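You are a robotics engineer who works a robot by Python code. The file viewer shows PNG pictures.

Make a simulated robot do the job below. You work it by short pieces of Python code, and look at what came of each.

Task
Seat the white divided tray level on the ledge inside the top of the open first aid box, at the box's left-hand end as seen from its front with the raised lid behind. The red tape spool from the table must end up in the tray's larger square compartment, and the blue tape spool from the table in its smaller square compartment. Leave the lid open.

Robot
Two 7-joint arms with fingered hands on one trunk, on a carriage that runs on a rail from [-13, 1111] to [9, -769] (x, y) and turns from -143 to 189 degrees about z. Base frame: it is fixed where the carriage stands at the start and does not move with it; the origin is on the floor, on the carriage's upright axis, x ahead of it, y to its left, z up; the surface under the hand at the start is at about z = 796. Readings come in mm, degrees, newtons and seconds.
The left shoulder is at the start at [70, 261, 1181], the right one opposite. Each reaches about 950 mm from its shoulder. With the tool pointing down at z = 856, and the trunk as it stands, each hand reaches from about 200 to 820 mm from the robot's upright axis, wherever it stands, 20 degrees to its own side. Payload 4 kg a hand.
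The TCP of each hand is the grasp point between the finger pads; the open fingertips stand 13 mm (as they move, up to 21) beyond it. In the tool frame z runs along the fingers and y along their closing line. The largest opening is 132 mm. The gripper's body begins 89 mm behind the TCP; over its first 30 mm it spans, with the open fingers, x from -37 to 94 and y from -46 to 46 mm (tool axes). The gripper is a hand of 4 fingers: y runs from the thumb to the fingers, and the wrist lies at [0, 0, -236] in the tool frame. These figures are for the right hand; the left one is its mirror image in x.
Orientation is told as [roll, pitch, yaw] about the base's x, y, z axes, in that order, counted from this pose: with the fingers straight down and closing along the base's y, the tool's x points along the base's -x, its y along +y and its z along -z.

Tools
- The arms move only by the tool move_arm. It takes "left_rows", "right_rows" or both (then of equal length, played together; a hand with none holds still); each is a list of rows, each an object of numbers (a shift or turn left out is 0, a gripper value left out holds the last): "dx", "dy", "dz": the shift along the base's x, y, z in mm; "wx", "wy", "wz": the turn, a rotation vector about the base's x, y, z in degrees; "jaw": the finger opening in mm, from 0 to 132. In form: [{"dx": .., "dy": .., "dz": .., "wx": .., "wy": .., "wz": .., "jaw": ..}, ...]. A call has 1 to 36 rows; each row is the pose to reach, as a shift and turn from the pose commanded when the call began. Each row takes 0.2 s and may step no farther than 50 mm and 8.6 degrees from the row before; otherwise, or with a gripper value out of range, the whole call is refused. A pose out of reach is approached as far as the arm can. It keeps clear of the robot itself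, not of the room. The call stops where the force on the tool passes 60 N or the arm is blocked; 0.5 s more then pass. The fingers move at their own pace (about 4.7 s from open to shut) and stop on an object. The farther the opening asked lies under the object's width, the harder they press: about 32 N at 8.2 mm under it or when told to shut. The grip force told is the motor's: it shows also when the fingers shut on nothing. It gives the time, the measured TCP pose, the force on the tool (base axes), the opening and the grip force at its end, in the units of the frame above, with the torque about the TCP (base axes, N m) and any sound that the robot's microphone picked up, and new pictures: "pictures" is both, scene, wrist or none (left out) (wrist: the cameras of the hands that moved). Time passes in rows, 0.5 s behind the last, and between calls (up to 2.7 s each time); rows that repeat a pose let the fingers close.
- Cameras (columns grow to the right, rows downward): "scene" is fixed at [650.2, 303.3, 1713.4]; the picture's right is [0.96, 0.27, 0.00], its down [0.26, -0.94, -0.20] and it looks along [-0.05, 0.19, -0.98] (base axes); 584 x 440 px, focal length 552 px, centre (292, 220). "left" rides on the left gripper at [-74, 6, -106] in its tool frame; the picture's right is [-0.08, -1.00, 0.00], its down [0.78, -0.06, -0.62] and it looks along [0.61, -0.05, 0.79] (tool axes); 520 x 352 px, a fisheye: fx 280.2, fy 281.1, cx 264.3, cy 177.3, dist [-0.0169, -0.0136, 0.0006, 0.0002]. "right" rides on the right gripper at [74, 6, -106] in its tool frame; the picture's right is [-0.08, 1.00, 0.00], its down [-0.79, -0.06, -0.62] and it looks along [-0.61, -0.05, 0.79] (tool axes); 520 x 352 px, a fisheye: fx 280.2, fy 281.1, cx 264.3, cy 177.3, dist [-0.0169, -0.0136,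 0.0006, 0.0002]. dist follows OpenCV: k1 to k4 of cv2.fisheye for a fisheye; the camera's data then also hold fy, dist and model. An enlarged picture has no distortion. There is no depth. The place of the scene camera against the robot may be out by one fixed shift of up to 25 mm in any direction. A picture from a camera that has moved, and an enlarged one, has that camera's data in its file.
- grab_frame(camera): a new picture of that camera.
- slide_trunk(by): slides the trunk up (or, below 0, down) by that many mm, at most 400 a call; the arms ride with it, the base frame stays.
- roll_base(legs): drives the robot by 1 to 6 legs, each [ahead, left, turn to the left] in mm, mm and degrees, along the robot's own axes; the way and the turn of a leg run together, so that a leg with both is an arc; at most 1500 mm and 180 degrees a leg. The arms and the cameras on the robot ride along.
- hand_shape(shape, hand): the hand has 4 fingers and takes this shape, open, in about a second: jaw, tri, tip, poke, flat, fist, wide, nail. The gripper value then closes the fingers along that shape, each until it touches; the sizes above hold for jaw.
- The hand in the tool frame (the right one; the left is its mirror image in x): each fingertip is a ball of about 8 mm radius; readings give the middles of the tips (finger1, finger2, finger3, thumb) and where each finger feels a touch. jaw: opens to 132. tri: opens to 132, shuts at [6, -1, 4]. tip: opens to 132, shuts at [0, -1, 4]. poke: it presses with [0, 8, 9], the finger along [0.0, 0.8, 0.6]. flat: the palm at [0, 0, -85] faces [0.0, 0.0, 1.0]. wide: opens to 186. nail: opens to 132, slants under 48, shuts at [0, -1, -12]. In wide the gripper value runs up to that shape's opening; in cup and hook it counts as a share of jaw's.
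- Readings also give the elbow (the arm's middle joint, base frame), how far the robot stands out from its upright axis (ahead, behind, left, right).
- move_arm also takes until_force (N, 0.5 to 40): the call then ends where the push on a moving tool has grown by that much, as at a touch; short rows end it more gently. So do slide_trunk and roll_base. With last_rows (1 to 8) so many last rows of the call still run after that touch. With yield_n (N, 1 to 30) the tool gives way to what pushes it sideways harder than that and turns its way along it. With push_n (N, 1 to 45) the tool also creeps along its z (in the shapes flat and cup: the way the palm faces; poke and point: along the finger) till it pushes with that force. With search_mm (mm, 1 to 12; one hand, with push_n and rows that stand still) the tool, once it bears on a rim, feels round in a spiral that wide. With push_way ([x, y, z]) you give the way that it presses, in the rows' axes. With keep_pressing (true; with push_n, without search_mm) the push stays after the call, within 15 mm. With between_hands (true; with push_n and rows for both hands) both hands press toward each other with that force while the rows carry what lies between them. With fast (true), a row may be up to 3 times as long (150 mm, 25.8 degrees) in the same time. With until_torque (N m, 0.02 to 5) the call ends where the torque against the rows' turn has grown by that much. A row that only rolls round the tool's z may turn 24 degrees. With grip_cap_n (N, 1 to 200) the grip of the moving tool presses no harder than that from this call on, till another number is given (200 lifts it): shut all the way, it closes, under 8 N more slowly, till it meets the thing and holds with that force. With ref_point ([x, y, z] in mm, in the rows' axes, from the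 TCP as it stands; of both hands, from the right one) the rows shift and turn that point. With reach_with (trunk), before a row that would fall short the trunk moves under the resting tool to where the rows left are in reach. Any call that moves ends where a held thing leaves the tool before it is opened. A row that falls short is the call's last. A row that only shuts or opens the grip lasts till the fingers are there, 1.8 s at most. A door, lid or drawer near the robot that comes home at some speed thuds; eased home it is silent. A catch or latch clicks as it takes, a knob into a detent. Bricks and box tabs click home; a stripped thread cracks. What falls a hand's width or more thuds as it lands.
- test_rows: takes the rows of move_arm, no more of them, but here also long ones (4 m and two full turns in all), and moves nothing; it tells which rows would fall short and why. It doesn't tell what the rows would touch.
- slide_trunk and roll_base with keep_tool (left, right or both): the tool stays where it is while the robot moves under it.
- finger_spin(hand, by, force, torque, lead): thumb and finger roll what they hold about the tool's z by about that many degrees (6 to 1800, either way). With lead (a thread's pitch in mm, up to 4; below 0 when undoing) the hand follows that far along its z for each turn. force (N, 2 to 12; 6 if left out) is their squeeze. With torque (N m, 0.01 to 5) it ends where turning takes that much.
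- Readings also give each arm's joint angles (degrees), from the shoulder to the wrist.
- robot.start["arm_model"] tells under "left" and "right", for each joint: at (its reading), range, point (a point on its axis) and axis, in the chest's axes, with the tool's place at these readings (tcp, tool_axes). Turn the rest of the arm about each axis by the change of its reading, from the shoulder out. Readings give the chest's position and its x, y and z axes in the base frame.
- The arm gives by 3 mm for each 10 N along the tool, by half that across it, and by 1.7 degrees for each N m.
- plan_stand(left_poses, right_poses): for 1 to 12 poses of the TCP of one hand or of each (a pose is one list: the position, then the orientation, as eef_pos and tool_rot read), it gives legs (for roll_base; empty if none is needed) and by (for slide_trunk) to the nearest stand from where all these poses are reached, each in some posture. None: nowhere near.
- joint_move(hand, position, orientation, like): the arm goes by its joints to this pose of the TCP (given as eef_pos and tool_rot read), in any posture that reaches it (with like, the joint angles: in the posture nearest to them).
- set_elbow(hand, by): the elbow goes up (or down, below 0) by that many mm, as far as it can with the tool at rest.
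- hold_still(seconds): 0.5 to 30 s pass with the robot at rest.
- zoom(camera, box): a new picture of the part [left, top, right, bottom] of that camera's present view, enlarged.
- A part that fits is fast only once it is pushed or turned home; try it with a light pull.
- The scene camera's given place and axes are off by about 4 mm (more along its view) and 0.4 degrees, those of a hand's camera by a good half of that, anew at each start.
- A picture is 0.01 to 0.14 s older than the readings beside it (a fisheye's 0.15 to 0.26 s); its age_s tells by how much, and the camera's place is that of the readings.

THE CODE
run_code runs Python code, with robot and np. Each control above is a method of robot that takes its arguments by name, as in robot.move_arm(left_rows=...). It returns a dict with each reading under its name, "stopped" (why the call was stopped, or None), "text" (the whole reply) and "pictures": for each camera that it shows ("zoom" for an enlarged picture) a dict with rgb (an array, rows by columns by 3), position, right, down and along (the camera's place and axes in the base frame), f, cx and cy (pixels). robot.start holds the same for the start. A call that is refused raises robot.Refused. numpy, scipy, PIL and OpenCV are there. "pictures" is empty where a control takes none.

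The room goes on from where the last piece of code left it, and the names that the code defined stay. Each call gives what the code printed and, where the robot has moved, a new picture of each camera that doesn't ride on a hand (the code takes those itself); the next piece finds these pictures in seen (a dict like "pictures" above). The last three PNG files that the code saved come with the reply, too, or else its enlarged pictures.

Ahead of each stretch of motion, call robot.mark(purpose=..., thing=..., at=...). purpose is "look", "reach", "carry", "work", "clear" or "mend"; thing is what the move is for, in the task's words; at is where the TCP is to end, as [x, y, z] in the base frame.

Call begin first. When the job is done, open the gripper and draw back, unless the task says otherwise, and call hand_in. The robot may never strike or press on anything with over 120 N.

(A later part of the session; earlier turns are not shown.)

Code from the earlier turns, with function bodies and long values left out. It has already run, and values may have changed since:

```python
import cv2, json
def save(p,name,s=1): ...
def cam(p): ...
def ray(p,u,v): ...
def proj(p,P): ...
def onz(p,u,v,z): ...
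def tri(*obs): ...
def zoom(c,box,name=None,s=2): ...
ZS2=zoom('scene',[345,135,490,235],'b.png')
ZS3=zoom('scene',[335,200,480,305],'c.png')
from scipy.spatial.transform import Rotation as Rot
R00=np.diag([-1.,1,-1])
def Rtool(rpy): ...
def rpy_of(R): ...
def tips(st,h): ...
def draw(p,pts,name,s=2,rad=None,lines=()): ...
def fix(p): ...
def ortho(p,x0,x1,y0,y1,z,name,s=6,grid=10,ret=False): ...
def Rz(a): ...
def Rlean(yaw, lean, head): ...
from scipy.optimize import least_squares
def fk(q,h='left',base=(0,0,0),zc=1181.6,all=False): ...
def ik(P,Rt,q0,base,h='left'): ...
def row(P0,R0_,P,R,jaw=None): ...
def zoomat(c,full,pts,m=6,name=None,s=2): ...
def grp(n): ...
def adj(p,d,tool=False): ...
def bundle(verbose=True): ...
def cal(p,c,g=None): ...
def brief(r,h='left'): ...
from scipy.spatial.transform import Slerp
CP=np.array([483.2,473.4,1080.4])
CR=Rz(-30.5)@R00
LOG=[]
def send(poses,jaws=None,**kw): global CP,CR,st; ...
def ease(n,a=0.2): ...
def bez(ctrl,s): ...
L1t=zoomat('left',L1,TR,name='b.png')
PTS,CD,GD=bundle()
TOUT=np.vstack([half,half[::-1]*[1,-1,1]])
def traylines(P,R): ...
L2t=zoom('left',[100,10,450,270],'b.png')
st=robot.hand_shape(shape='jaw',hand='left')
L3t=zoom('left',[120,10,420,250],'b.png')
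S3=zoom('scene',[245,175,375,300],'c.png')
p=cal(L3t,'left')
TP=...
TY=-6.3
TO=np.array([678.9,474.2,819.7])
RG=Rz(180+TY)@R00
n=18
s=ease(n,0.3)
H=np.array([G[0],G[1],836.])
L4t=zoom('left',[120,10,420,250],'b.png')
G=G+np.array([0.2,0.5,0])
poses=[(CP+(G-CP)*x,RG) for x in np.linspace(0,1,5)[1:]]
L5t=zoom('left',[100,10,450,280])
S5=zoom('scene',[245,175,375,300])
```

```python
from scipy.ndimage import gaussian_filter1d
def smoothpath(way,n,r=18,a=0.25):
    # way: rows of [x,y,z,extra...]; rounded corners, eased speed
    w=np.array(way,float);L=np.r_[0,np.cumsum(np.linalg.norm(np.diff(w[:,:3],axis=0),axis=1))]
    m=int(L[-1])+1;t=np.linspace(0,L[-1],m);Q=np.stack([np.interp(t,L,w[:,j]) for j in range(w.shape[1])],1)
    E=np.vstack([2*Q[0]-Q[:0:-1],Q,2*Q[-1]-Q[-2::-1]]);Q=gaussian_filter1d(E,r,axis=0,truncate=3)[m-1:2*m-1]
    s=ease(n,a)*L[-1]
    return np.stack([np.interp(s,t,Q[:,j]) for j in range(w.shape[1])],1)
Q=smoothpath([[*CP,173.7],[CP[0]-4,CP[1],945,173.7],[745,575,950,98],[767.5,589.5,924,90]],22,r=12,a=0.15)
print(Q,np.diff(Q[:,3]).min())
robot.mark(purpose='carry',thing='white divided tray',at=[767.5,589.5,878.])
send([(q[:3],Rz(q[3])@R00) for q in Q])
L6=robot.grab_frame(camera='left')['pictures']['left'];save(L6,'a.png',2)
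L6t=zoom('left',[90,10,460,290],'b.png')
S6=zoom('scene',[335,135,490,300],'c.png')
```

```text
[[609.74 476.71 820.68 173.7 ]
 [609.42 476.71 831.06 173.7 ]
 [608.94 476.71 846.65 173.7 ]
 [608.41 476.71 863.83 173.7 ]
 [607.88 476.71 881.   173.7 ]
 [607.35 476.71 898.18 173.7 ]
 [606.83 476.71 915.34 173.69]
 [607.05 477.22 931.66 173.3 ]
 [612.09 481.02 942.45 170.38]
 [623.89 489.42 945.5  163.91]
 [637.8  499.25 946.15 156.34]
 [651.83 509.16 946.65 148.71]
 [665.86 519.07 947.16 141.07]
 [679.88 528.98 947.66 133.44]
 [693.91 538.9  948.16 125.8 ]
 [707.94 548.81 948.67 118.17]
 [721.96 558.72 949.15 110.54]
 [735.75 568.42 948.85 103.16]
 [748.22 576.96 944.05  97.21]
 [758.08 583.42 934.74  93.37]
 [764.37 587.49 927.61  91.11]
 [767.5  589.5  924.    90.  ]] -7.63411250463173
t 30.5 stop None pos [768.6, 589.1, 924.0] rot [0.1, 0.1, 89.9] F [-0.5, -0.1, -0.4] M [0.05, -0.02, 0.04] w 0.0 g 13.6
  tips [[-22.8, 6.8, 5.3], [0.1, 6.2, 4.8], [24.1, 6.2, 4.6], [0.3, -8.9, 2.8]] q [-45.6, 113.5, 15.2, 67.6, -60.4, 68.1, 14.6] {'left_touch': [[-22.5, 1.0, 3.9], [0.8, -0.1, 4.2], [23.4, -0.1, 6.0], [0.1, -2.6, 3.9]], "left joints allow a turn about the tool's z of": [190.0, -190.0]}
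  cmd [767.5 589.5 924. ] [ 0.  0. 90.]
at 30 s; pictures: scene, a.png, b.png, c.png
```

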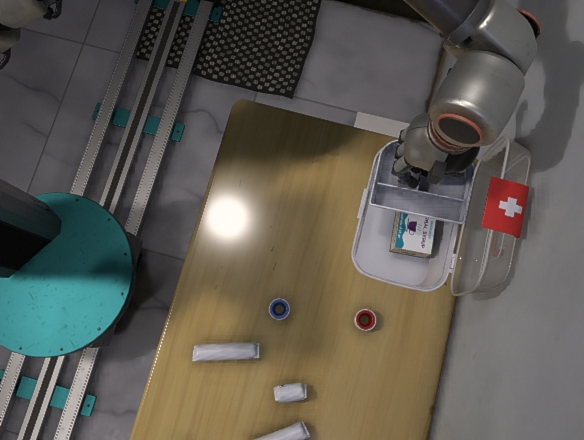

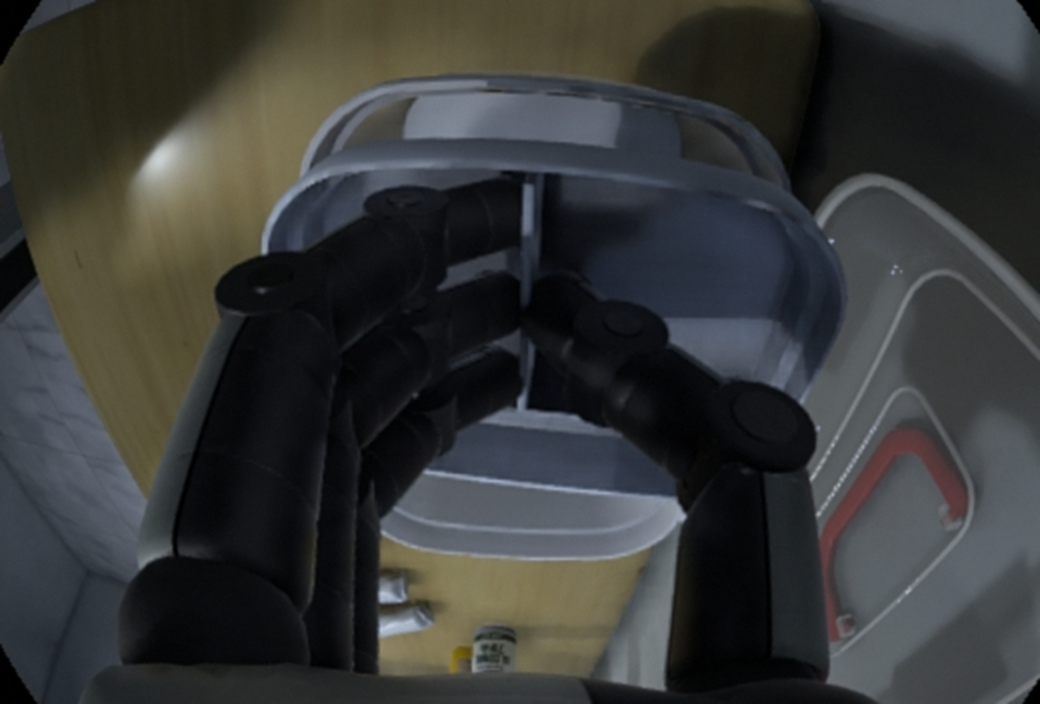

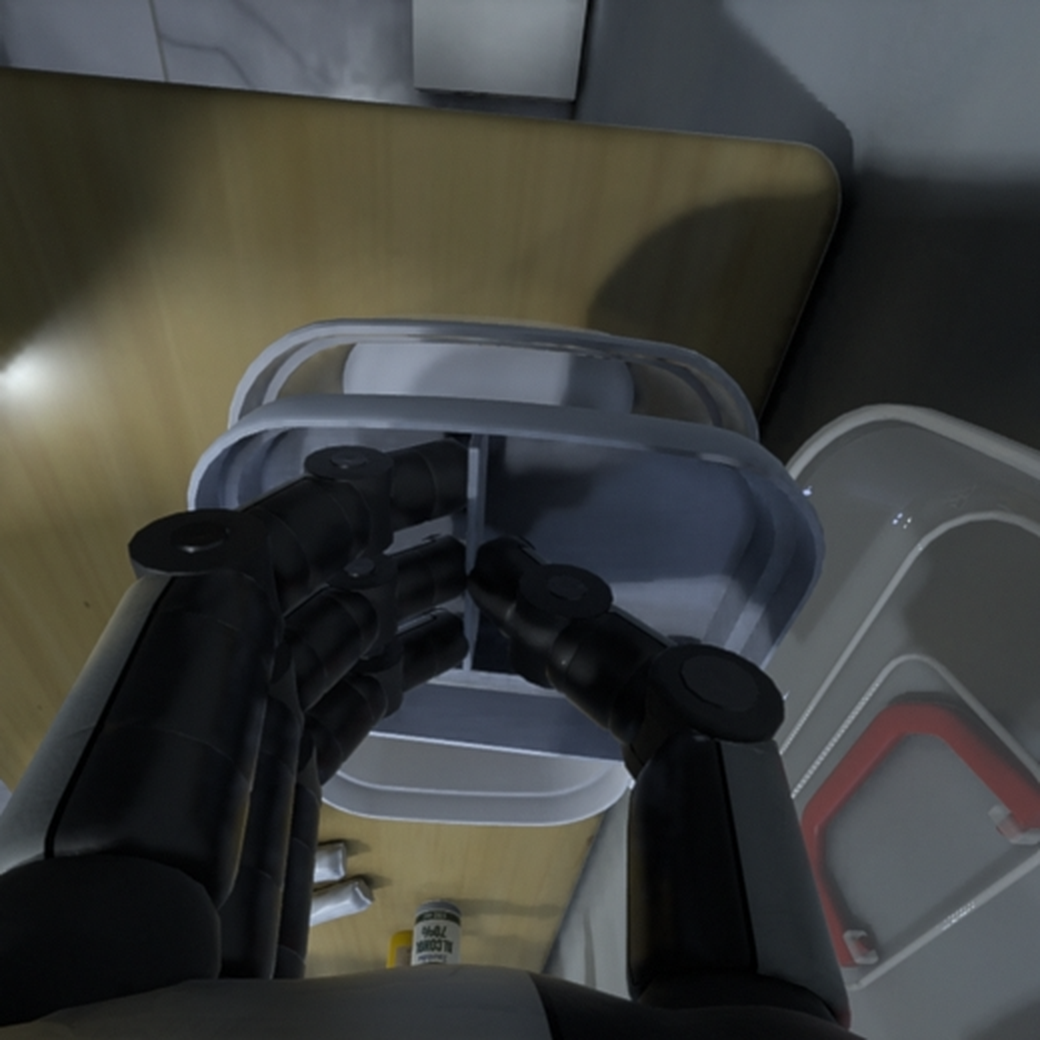

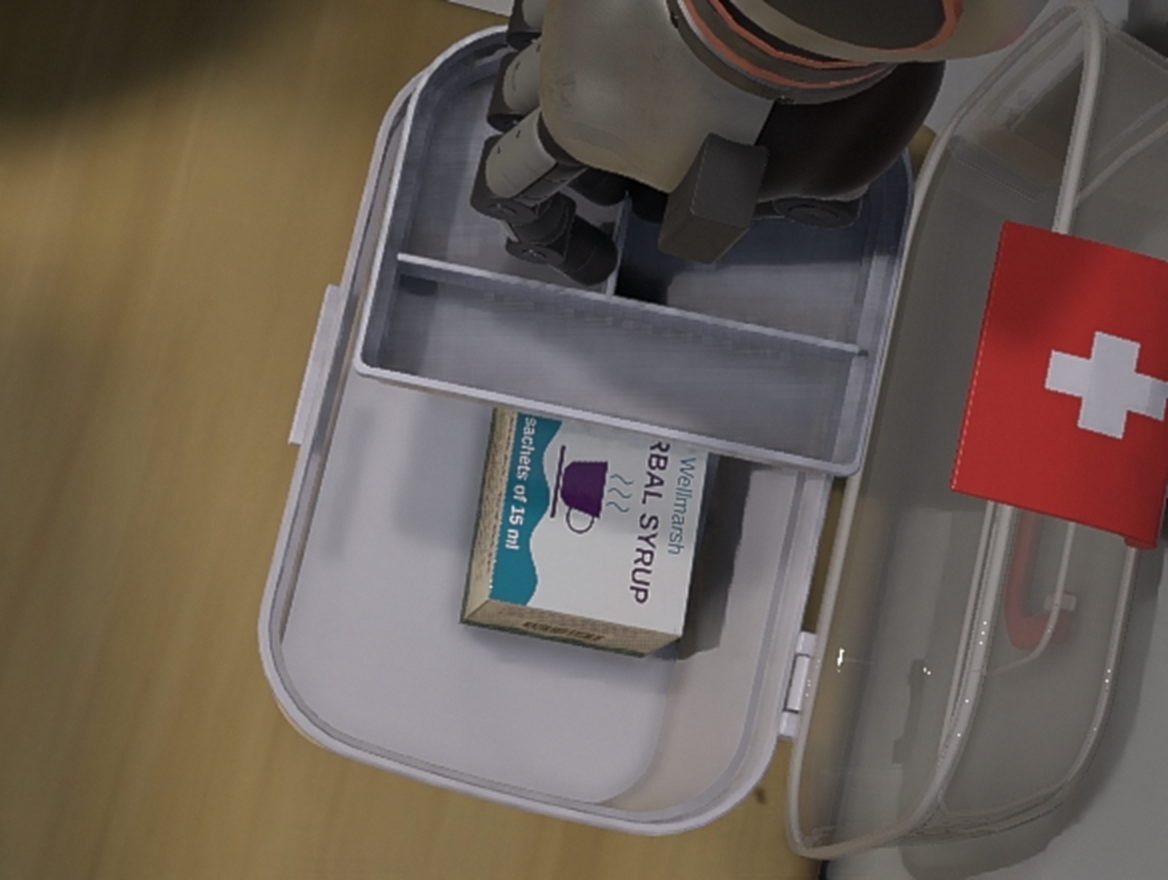

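```python
def gam(p,g=0.7):
    q=dict(p);q['rgb']=(255*(np.asarray(p['rgb'])/255.)**g).astype(np.uint8);return q
L6a=gam(zoom('left',[122,25,290,150]));save(L6a,'a.png',2)
L6b=gam(zoom('left',[250,30,430,255]));save(L6b,'b.png',2)
S6a=gam(zoom('scene',[358,133,485,230]));save(S6a,'c.png',2)
```

```text
at 30 s; pictures: a.png, b.png, c.png
```

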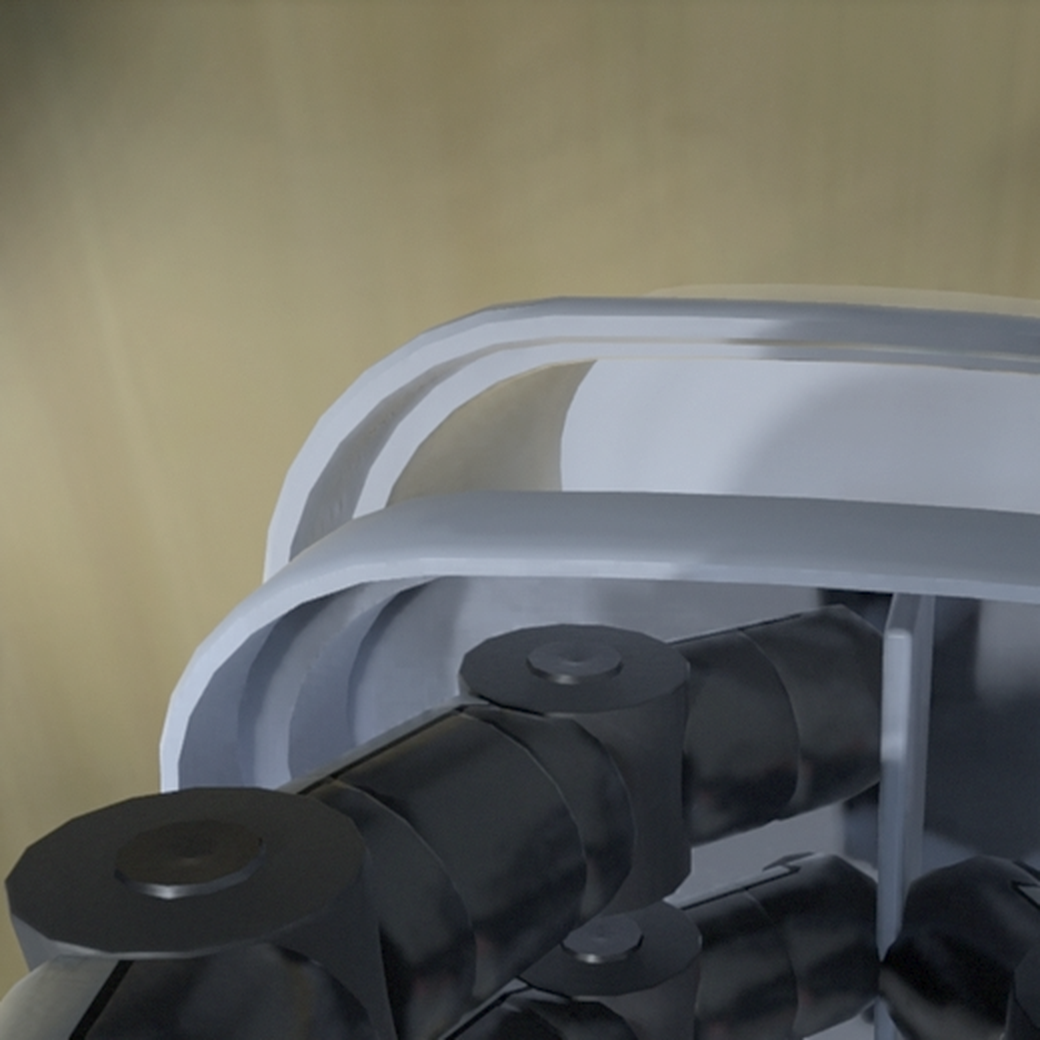

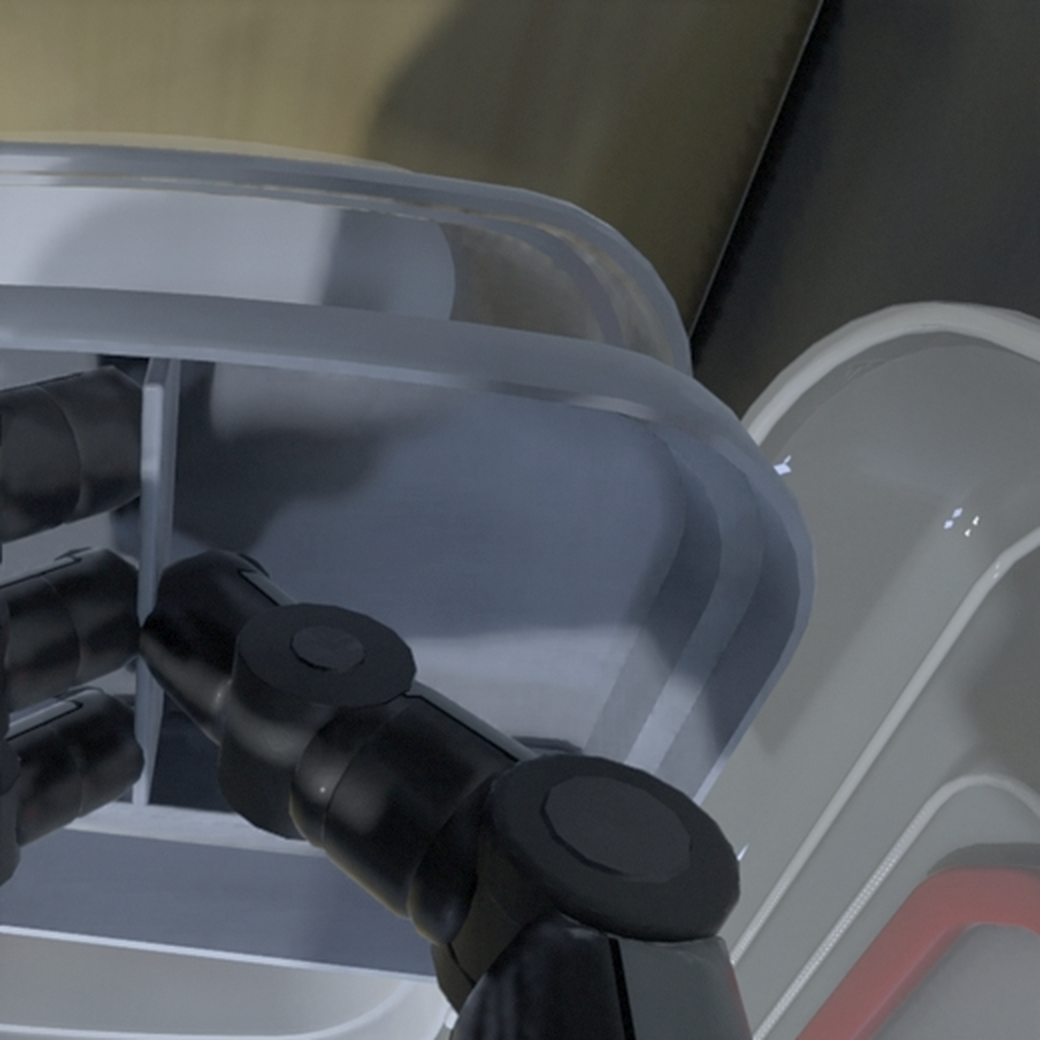

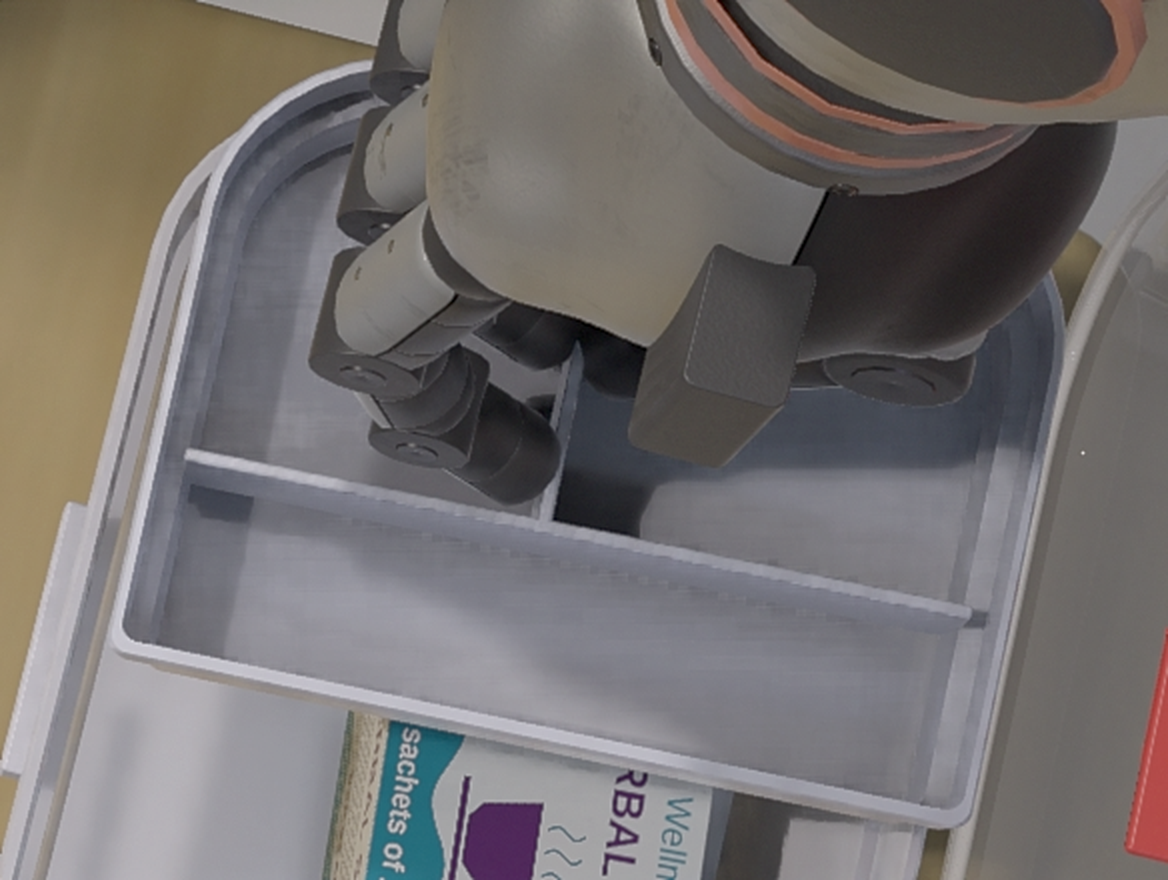

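```python
ortho(gam(cal(ZS2,'scene')),690,860,510,645,883.6,'a.png',s=7)
ortho(gam(cal(ZS3,'scene')),690,860,405,540,883.6,'b.png',s=7)
ortho(gam(cal(L6t,'left')),690,860,510,645,883.6,'c.png',s=7)
```

```text
at 30 s; pictures: a.png, b.png, c.png
```

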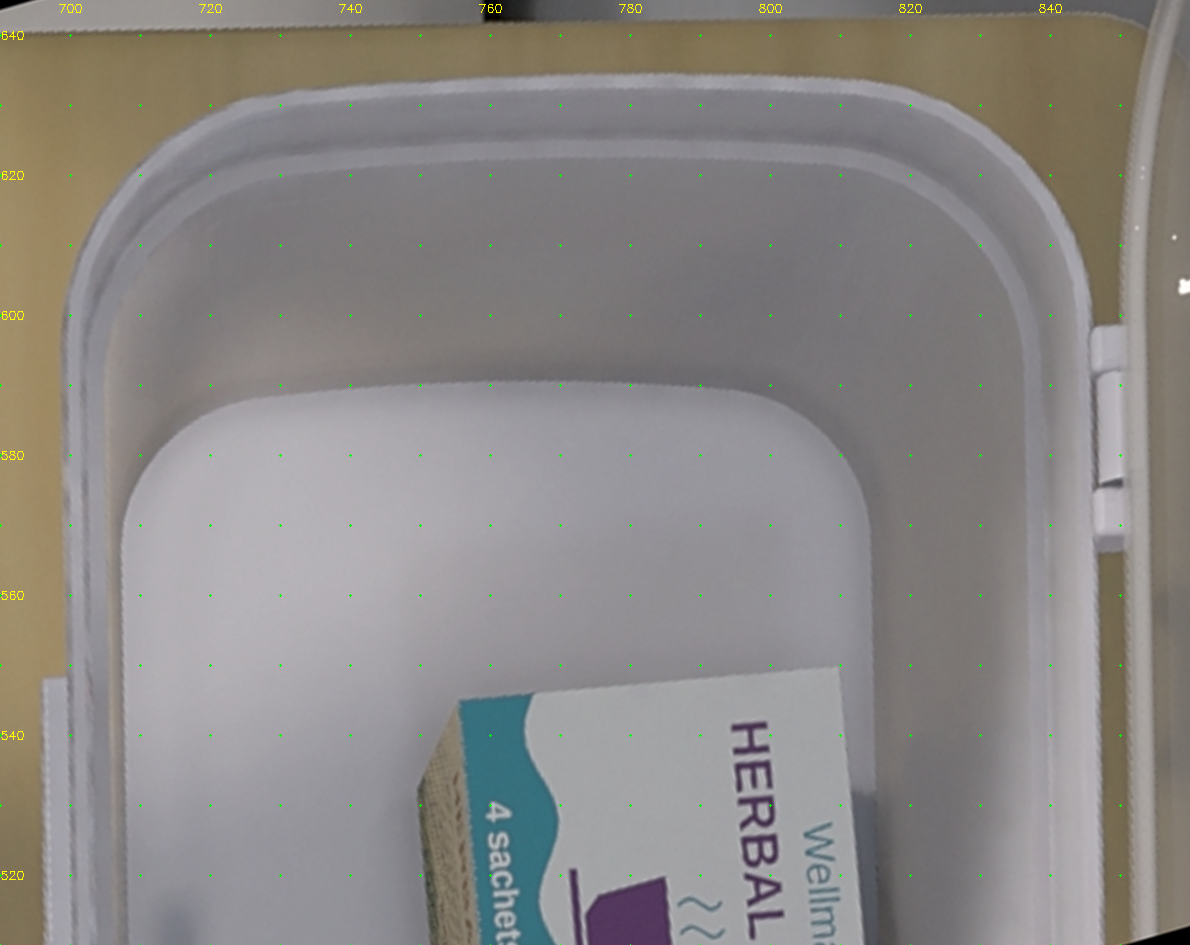

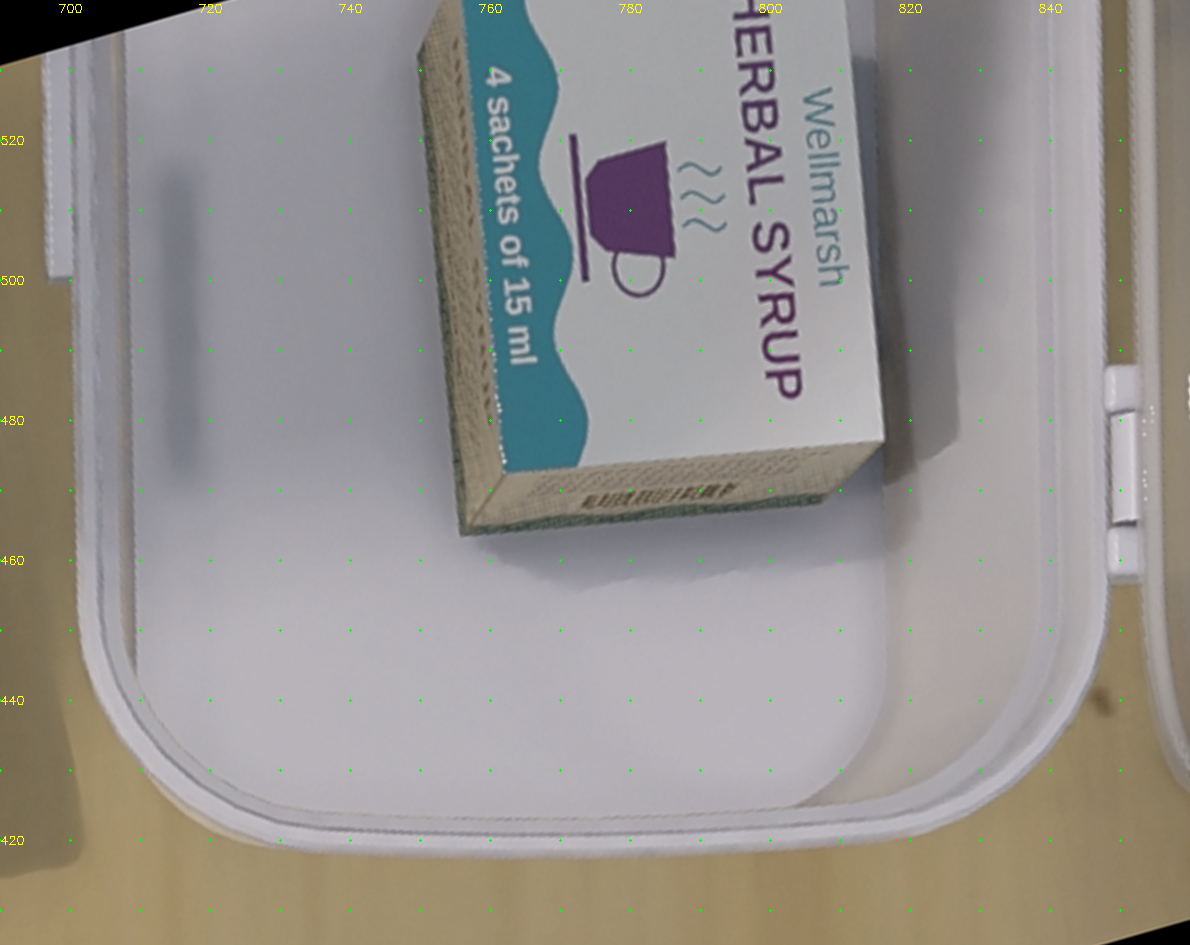

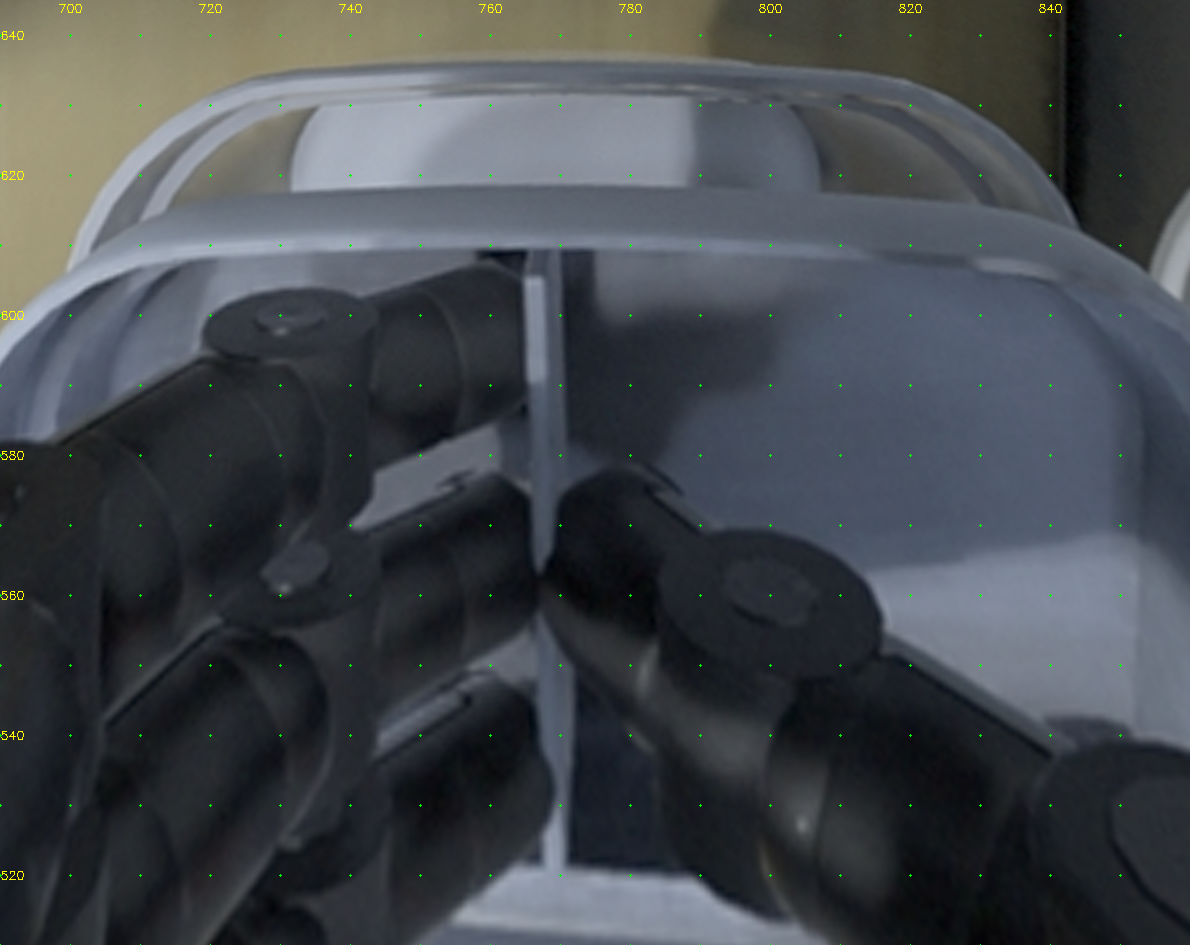

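```python
BO=np.array([773.8,526.0,883.6]);BY=0.9
px=np.array([(580,74),(700,74),(800,76),(870,81),(910,88),(950,102),(985,122),(1020,150),(1050,187),(1072,228),(1086,270),(1091,315),(1096,560),(1100,760)],float)
qb=(np.stack([690+px[:,0]/7,645-px[:,1]/7,np.full(len(px),883.6)],1)-BO)@Rz(BY);qb[0,0]=0;qb[-1,1]=0;print(qb[:,:2].tolist())
BOUT=np.vstack([qb,qb[::-1][1:]*[1,-1,1],qb[1:]*[-1,-1,1],qb[::-1][1:]*[-1,1,1]])
def sdist(poly,pts):
    c=(poly[:,:2]).astype(np.float32).reshape(-1,1,2)
    return np.array([-sd1(poly[:,:2],q[:2],c) for q in pts])
def sd1(P,q,c):
    a=P[:-1];d=P[1:]-a;t=np.clip(((q-a)*d).sum(1)/((d*d).sum(1)+1e-9),0,1);D=np.linalg.norm(a+d*t[:,None]-q,axis=1).min()
    return D if cv2.pointPolygonTest(c,(float(q[0]),float(q[1])),False)>0 else -D
def onplane(p,uv,P,R,z=0):
    out=[]
    for u,v in uv:
        o,d=ray(p,u/2,v/2);o=R.T@(o-P);d=R.T@d;out.append(o+d*(z-o[2])/d[2])
    return np.array(out)
def fittray(edges,points,boxedges,P0,R0_):
    def f(x):
        P=P0+x[:3];R=Rot.from_rotvec(np.radians(x[3:6])).as_matrix()@R0_
        def cc(p,c): return adj(p,CD[c]+(x[6:12] if c=='left' else 0))
        res=[]
        for p,c,off,uv in edges: res+=list((sdist(TOUT,onplane(cc(p,c),uv,P,R))-off)/0.35)
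        for p,c,k,uv in points: res+=list((onplane(cc(p,c),[uv],P,R,TP[k][2])[0]-TP[k])[:2]/0.4)
        for p,c,off,sg,uv in boxedges: res+=list((sdist(BOUT,onplane(cc(p,c),uv,BO,Rz(BY)))-off)/sg)
        res+=list(x[6:12]/[1.2,1.2,1.2,.25,.25,.25])
        return np.array(res)
    s=least_squares(f,np.zeros(12),diff_step=None);x=s.x
    P=P0+x[:3];R=Rot.from_rotvec(np.radians(x[3:6])).as_matrix()@R0_
    print('rms',np.sqrt(np.mean(s.fun**2)),s.fun.round(1),'cam',x[6:]);print('tray',P,'tilt wrt level',np.degrees(Rot.from_matrix(R@Rz(BY-90).T).as_rotvec()))
    return P,R,x[6:]
edges=[(L6a,'left',0,[(160,780),(161,745),(172,693),(201,644)]),
(L6a,'left',-1.9,[(400,577),(500,575),(650,579),(800,587),(1000,601),(300,604),(178,765)]),
(L6b,'left',0,[(815,575),(808,625),(780,678),(740,743),(705,798),(5,932),(200,954),(430,980)]),
(L6b,'left',-1.9,[(300,372),(450,389),(620,414)]),
(S6a,'scene',0,[(365,60),(300,79),(248,122),(212,180),(176,345),(144,490),(114,625),(1063,330),(1043,450),(1010,625),(975,790)]),
(S6a,'scene',-1.9,[(200,655),(500,716),(900,798)])]
points=[(L6a,'left','divend',(898,634)),(L6b,'left','junc',(140,807)),(S6a,'scene','junc',(545,525)),(S6a,'scene','ld-',(186,454)),(S6a,'scene','ld+',(971,612))]
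boxedges=[(L6a,'left',0,0.35,[(265,570),(287,473),(352,382),(430,331)]),(L6a,'left',-2.1,0.35,[(550,339),(700,341),(1000,351)]),(L6b,'left',0,0.35,[(690,360),(676,300),(630,241),(570,203)]),(L6t,'left',0,1.0,[(400,820),(480,824),(540,825)])]
TPos,TR_,dc=fittray(edges,points,boxedges,np.array([774,521,928.]),Rz(-88))
print('TCP in tray',TR_.T@(CP-TPos))
draw(adj(gam(L6t),CD['left']+dc),[],'a.png',lines=traylines(TPos,TR_)+[BOUT@Rz(BY).T+BO])
draw(cal(S6,'scene'),[],'b.png',lines=traylines(TPos,TR_)+[BOUT@Rz(BY).T+BO])
for e in(3,4,4.5,5,5.5,6):
    P=BO+Rz(BY)@np.array([0,qb[0,1]-e-107.7,0]);d=sdist(BOUT,((TOUT@Rz(BY-90).T+P)-BO)@Rz(BY));print(e,d[28:91:4].round(1))
```

```text
[[0.0, 108.43000462111978], [17.90112342329893, 108.1607363243457], [32.180587510947895, 107.65066703918203], [42.16813432339892, 106.77939627143411], [47.866007763125104, 105.68976354002777], [53.54817388553958, 103.60025417613976], [58.50267899848555, 100.66492721106158], [63.43923289164656, 96.58688409457584], [67.6413940679197, 91.23450482012218], [70.6918634828928, 85.32871868974956], [72.59737284398518, 79.29804426023595], [73.21059482732474, 72.85904639620254], [73.37503631604072, 37.85214474697884], [73.49761389712107, 0.0]]
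rms 0.9492600018187709 [-0.5 -0.4  0.1  0.7  0.3  0.2  0.1 -0.2 -0.5  0.3  0.7 -0.5  0.2  0.1
  0.2 -0.1  1.1  0.3 -0.  -1.3 -1.4 -1.4 -0.2  1.6 -0.1 -0.2 -1.7 -1.9
 -1.6 -1.2 -1.6 -0.5 -1.2 -0.7 -1.6 -1.9 -1.1  1.3 -2.7  0.4  0.8  0.6
  1.6 -0.1  1.  -0.8 -0.2 -0.2  0.6  1.4  0.1 -0.6  0.2 -0.   0.2 -0.2
  0.9 -0.2  0.2  0.3 -0.1 -0.3  1.5 -0.7  1.  -2. ] cam [-0.15 -0.38  1.84 -0.18  0.24 -0.5 ]
tray [774.83 520.5  918.13] tilt wrt level [ 6.6  -6.14  1.66]
TCP in tray [-69.51  -3.99  -1.45]
3 [-4.5 -4.4 -4.3 -4.4 -4.3 -4.3 -4.4 -4.3 -4.2 -4.3 -3.8 -3.1 -3.2 -3.1
 -3.1 -3. ]
4 [-4.5 -4.4 -4.3 -4.4 -4.3 -4.3 -4.4 -4.4 -4.7 -5.  -4.7 -4.1 -4.2 -4.1
 -4.1 -4. ]
4.5 [-4.5 -4.4 -4.4 -4.4 -4.4 -4.3 -4.4 -4.5 -4.9 -5.4 -5.2 -4.6 -4.7 -4.6
 -4.6 -4.5]
5 [-4.5 -4.4 -4.4 -4.4 -4.4 -4.3 -4.4 -4.5 -5.1 -5.8 -5.7 -5.1 -5.2 -5.1
 -5.1 -5. ]
5.5 [-4.5 -4.4 -4.4 -4.4 -4.4 -4.3 -4.4 -4.6 -5.4 -6.2 -6.2 -5.6 -5.7 -5.6
 -5.6 -5.5]
6 [-4.5 -4.4 -4.4 -4.4 -4.4 -4.3 -4.4 -4.6 -5.6 -6.6 -6.6 -6.1 -6.2 -6.1
 -6.1 -6. ]
at 30 s; pictures: a.png, b.png
```

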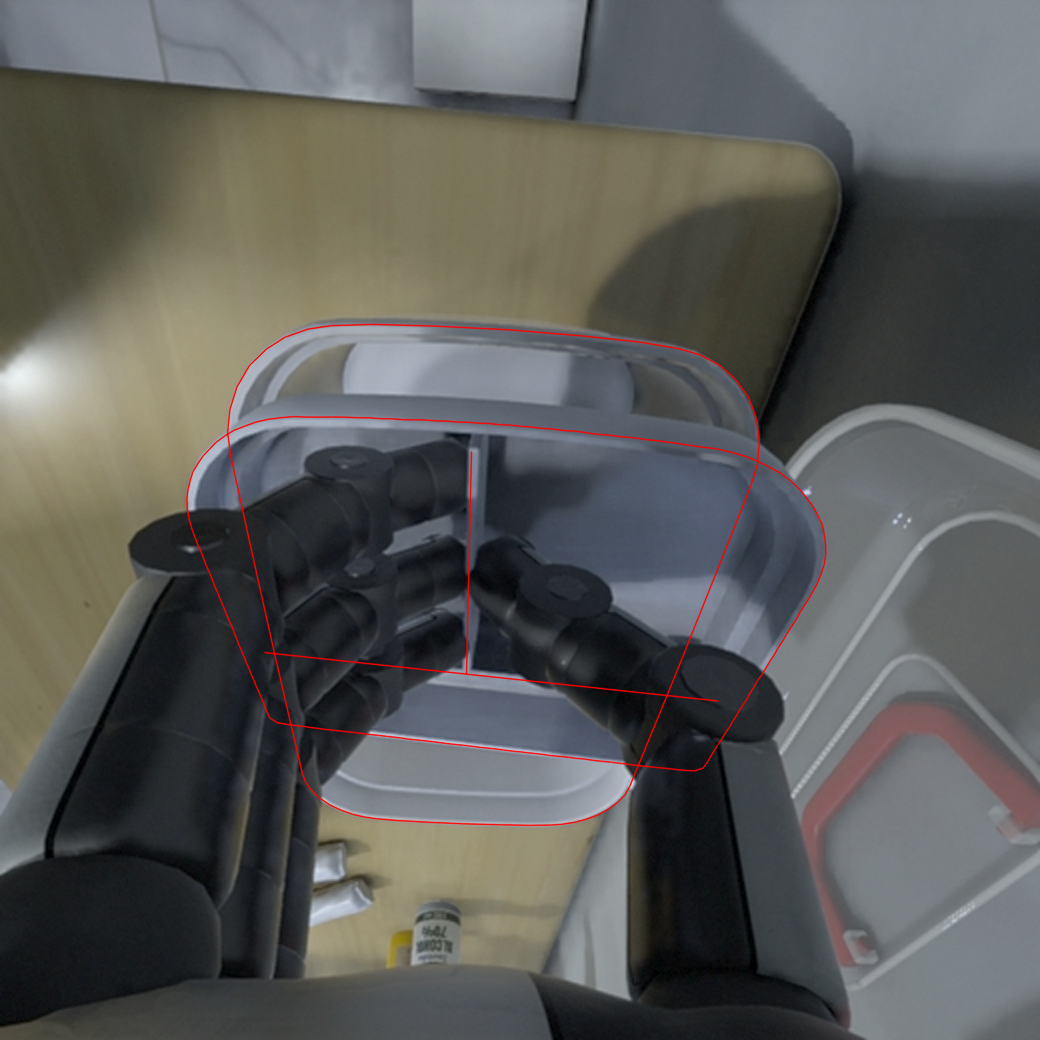

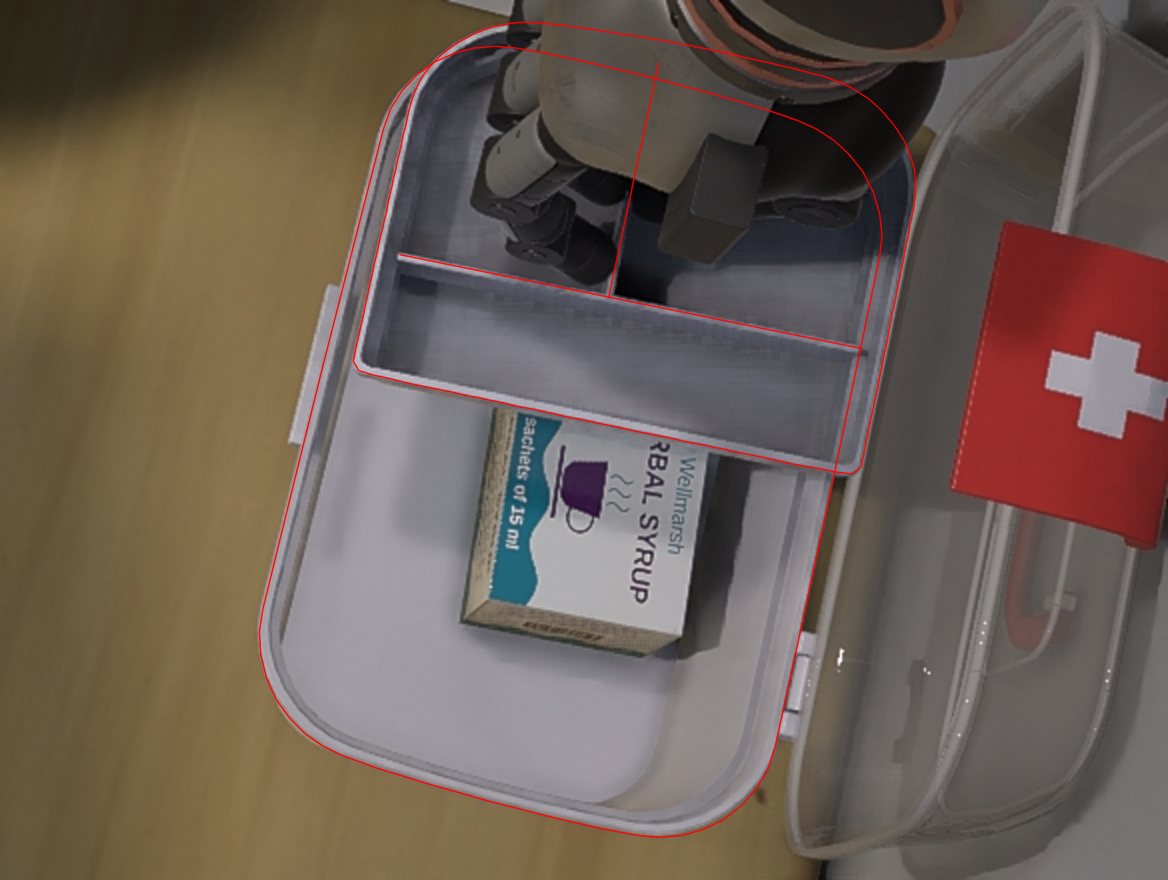

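```python
TT=BO+Rz(BY)@np.array([0,qb[0,1]-4.9-107.7,0]);TTR=Rz(BY-90)
def handfor(Pt,Rt,Pnow,Rnow):
    D=Rt@Rnow.T
    return Pt+D@(CP-Pnow),D@CR
def interp(P1,R1,s):
    sl=Slerp([0,1],Rot.from_matrix([CR,R1]))
    return [(CP+(P1-CP)*x,sl(min(1,x)).as_matrix()) for x in s]
P1,R1_=handfor(np.array([TT[0],TT[1],900.]),TTR,TPos,TR_);print(P1,rpy_of(R1_))
robot.mark(purpose='carry',thing='white divided tray',at=(P1-[0,0,17]).tolist())
sl=Slerp([0,1],Rot.from_matrix([CR,R1_]))
poses=[(CP+(P1-CP)*a_,sl(b_).as_matrix()) for a_,b_ in[(0.15,0.25),(0.45,0.6),(0.8,0.9),(1,1)]]
send(poses)
L7t=gam(zoom('left',[90,10,460,290]))
L7a=gam(zoom('left',[122,25,290,150]));save(L7a,'a.png',2)
L7b=gam(zoom('left',[250,30,430,255]));save(L7b,'b.png',2)
S7a=gam(zoom('scene',[358,133,485,230]));save(S7a,'c.png',2)
```

```text
[768.78 591.27 898.55] [ 6.07  6.67 88.69]
t 31.8 stop None pos [769.3, 590.7, 899.7] rot [5.9, 6.6, 88.5] F [0.6, -1.1, -0.1] M [-0.03, -0.04, 0.01] w 0.0 g 14.1
  tips [[-22.8, 6.8, 5.3], [0.1, 6.2, 4.8], [24.1, 6.2, 4.6], [0.3, -8.9, 2.8]] q [-56.6, 113.7, 19.6, 58.6, -48.4, 71.1, 2.6] {'left_touch': [[-23.1, 1.4, 4.4], [-0.2, 0.2, 3.7], [23.0, -0.2, 5.0], [0.1, -2.0, 3.8]], "left joints allow a turn about the tool's z of": [170.0, -200.0]}
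  cmd [768.78 591.27 898.55] [ 6.07  6.67 88.69]
at 32 s; pictures: scene, a.png, b.png, c.png
```

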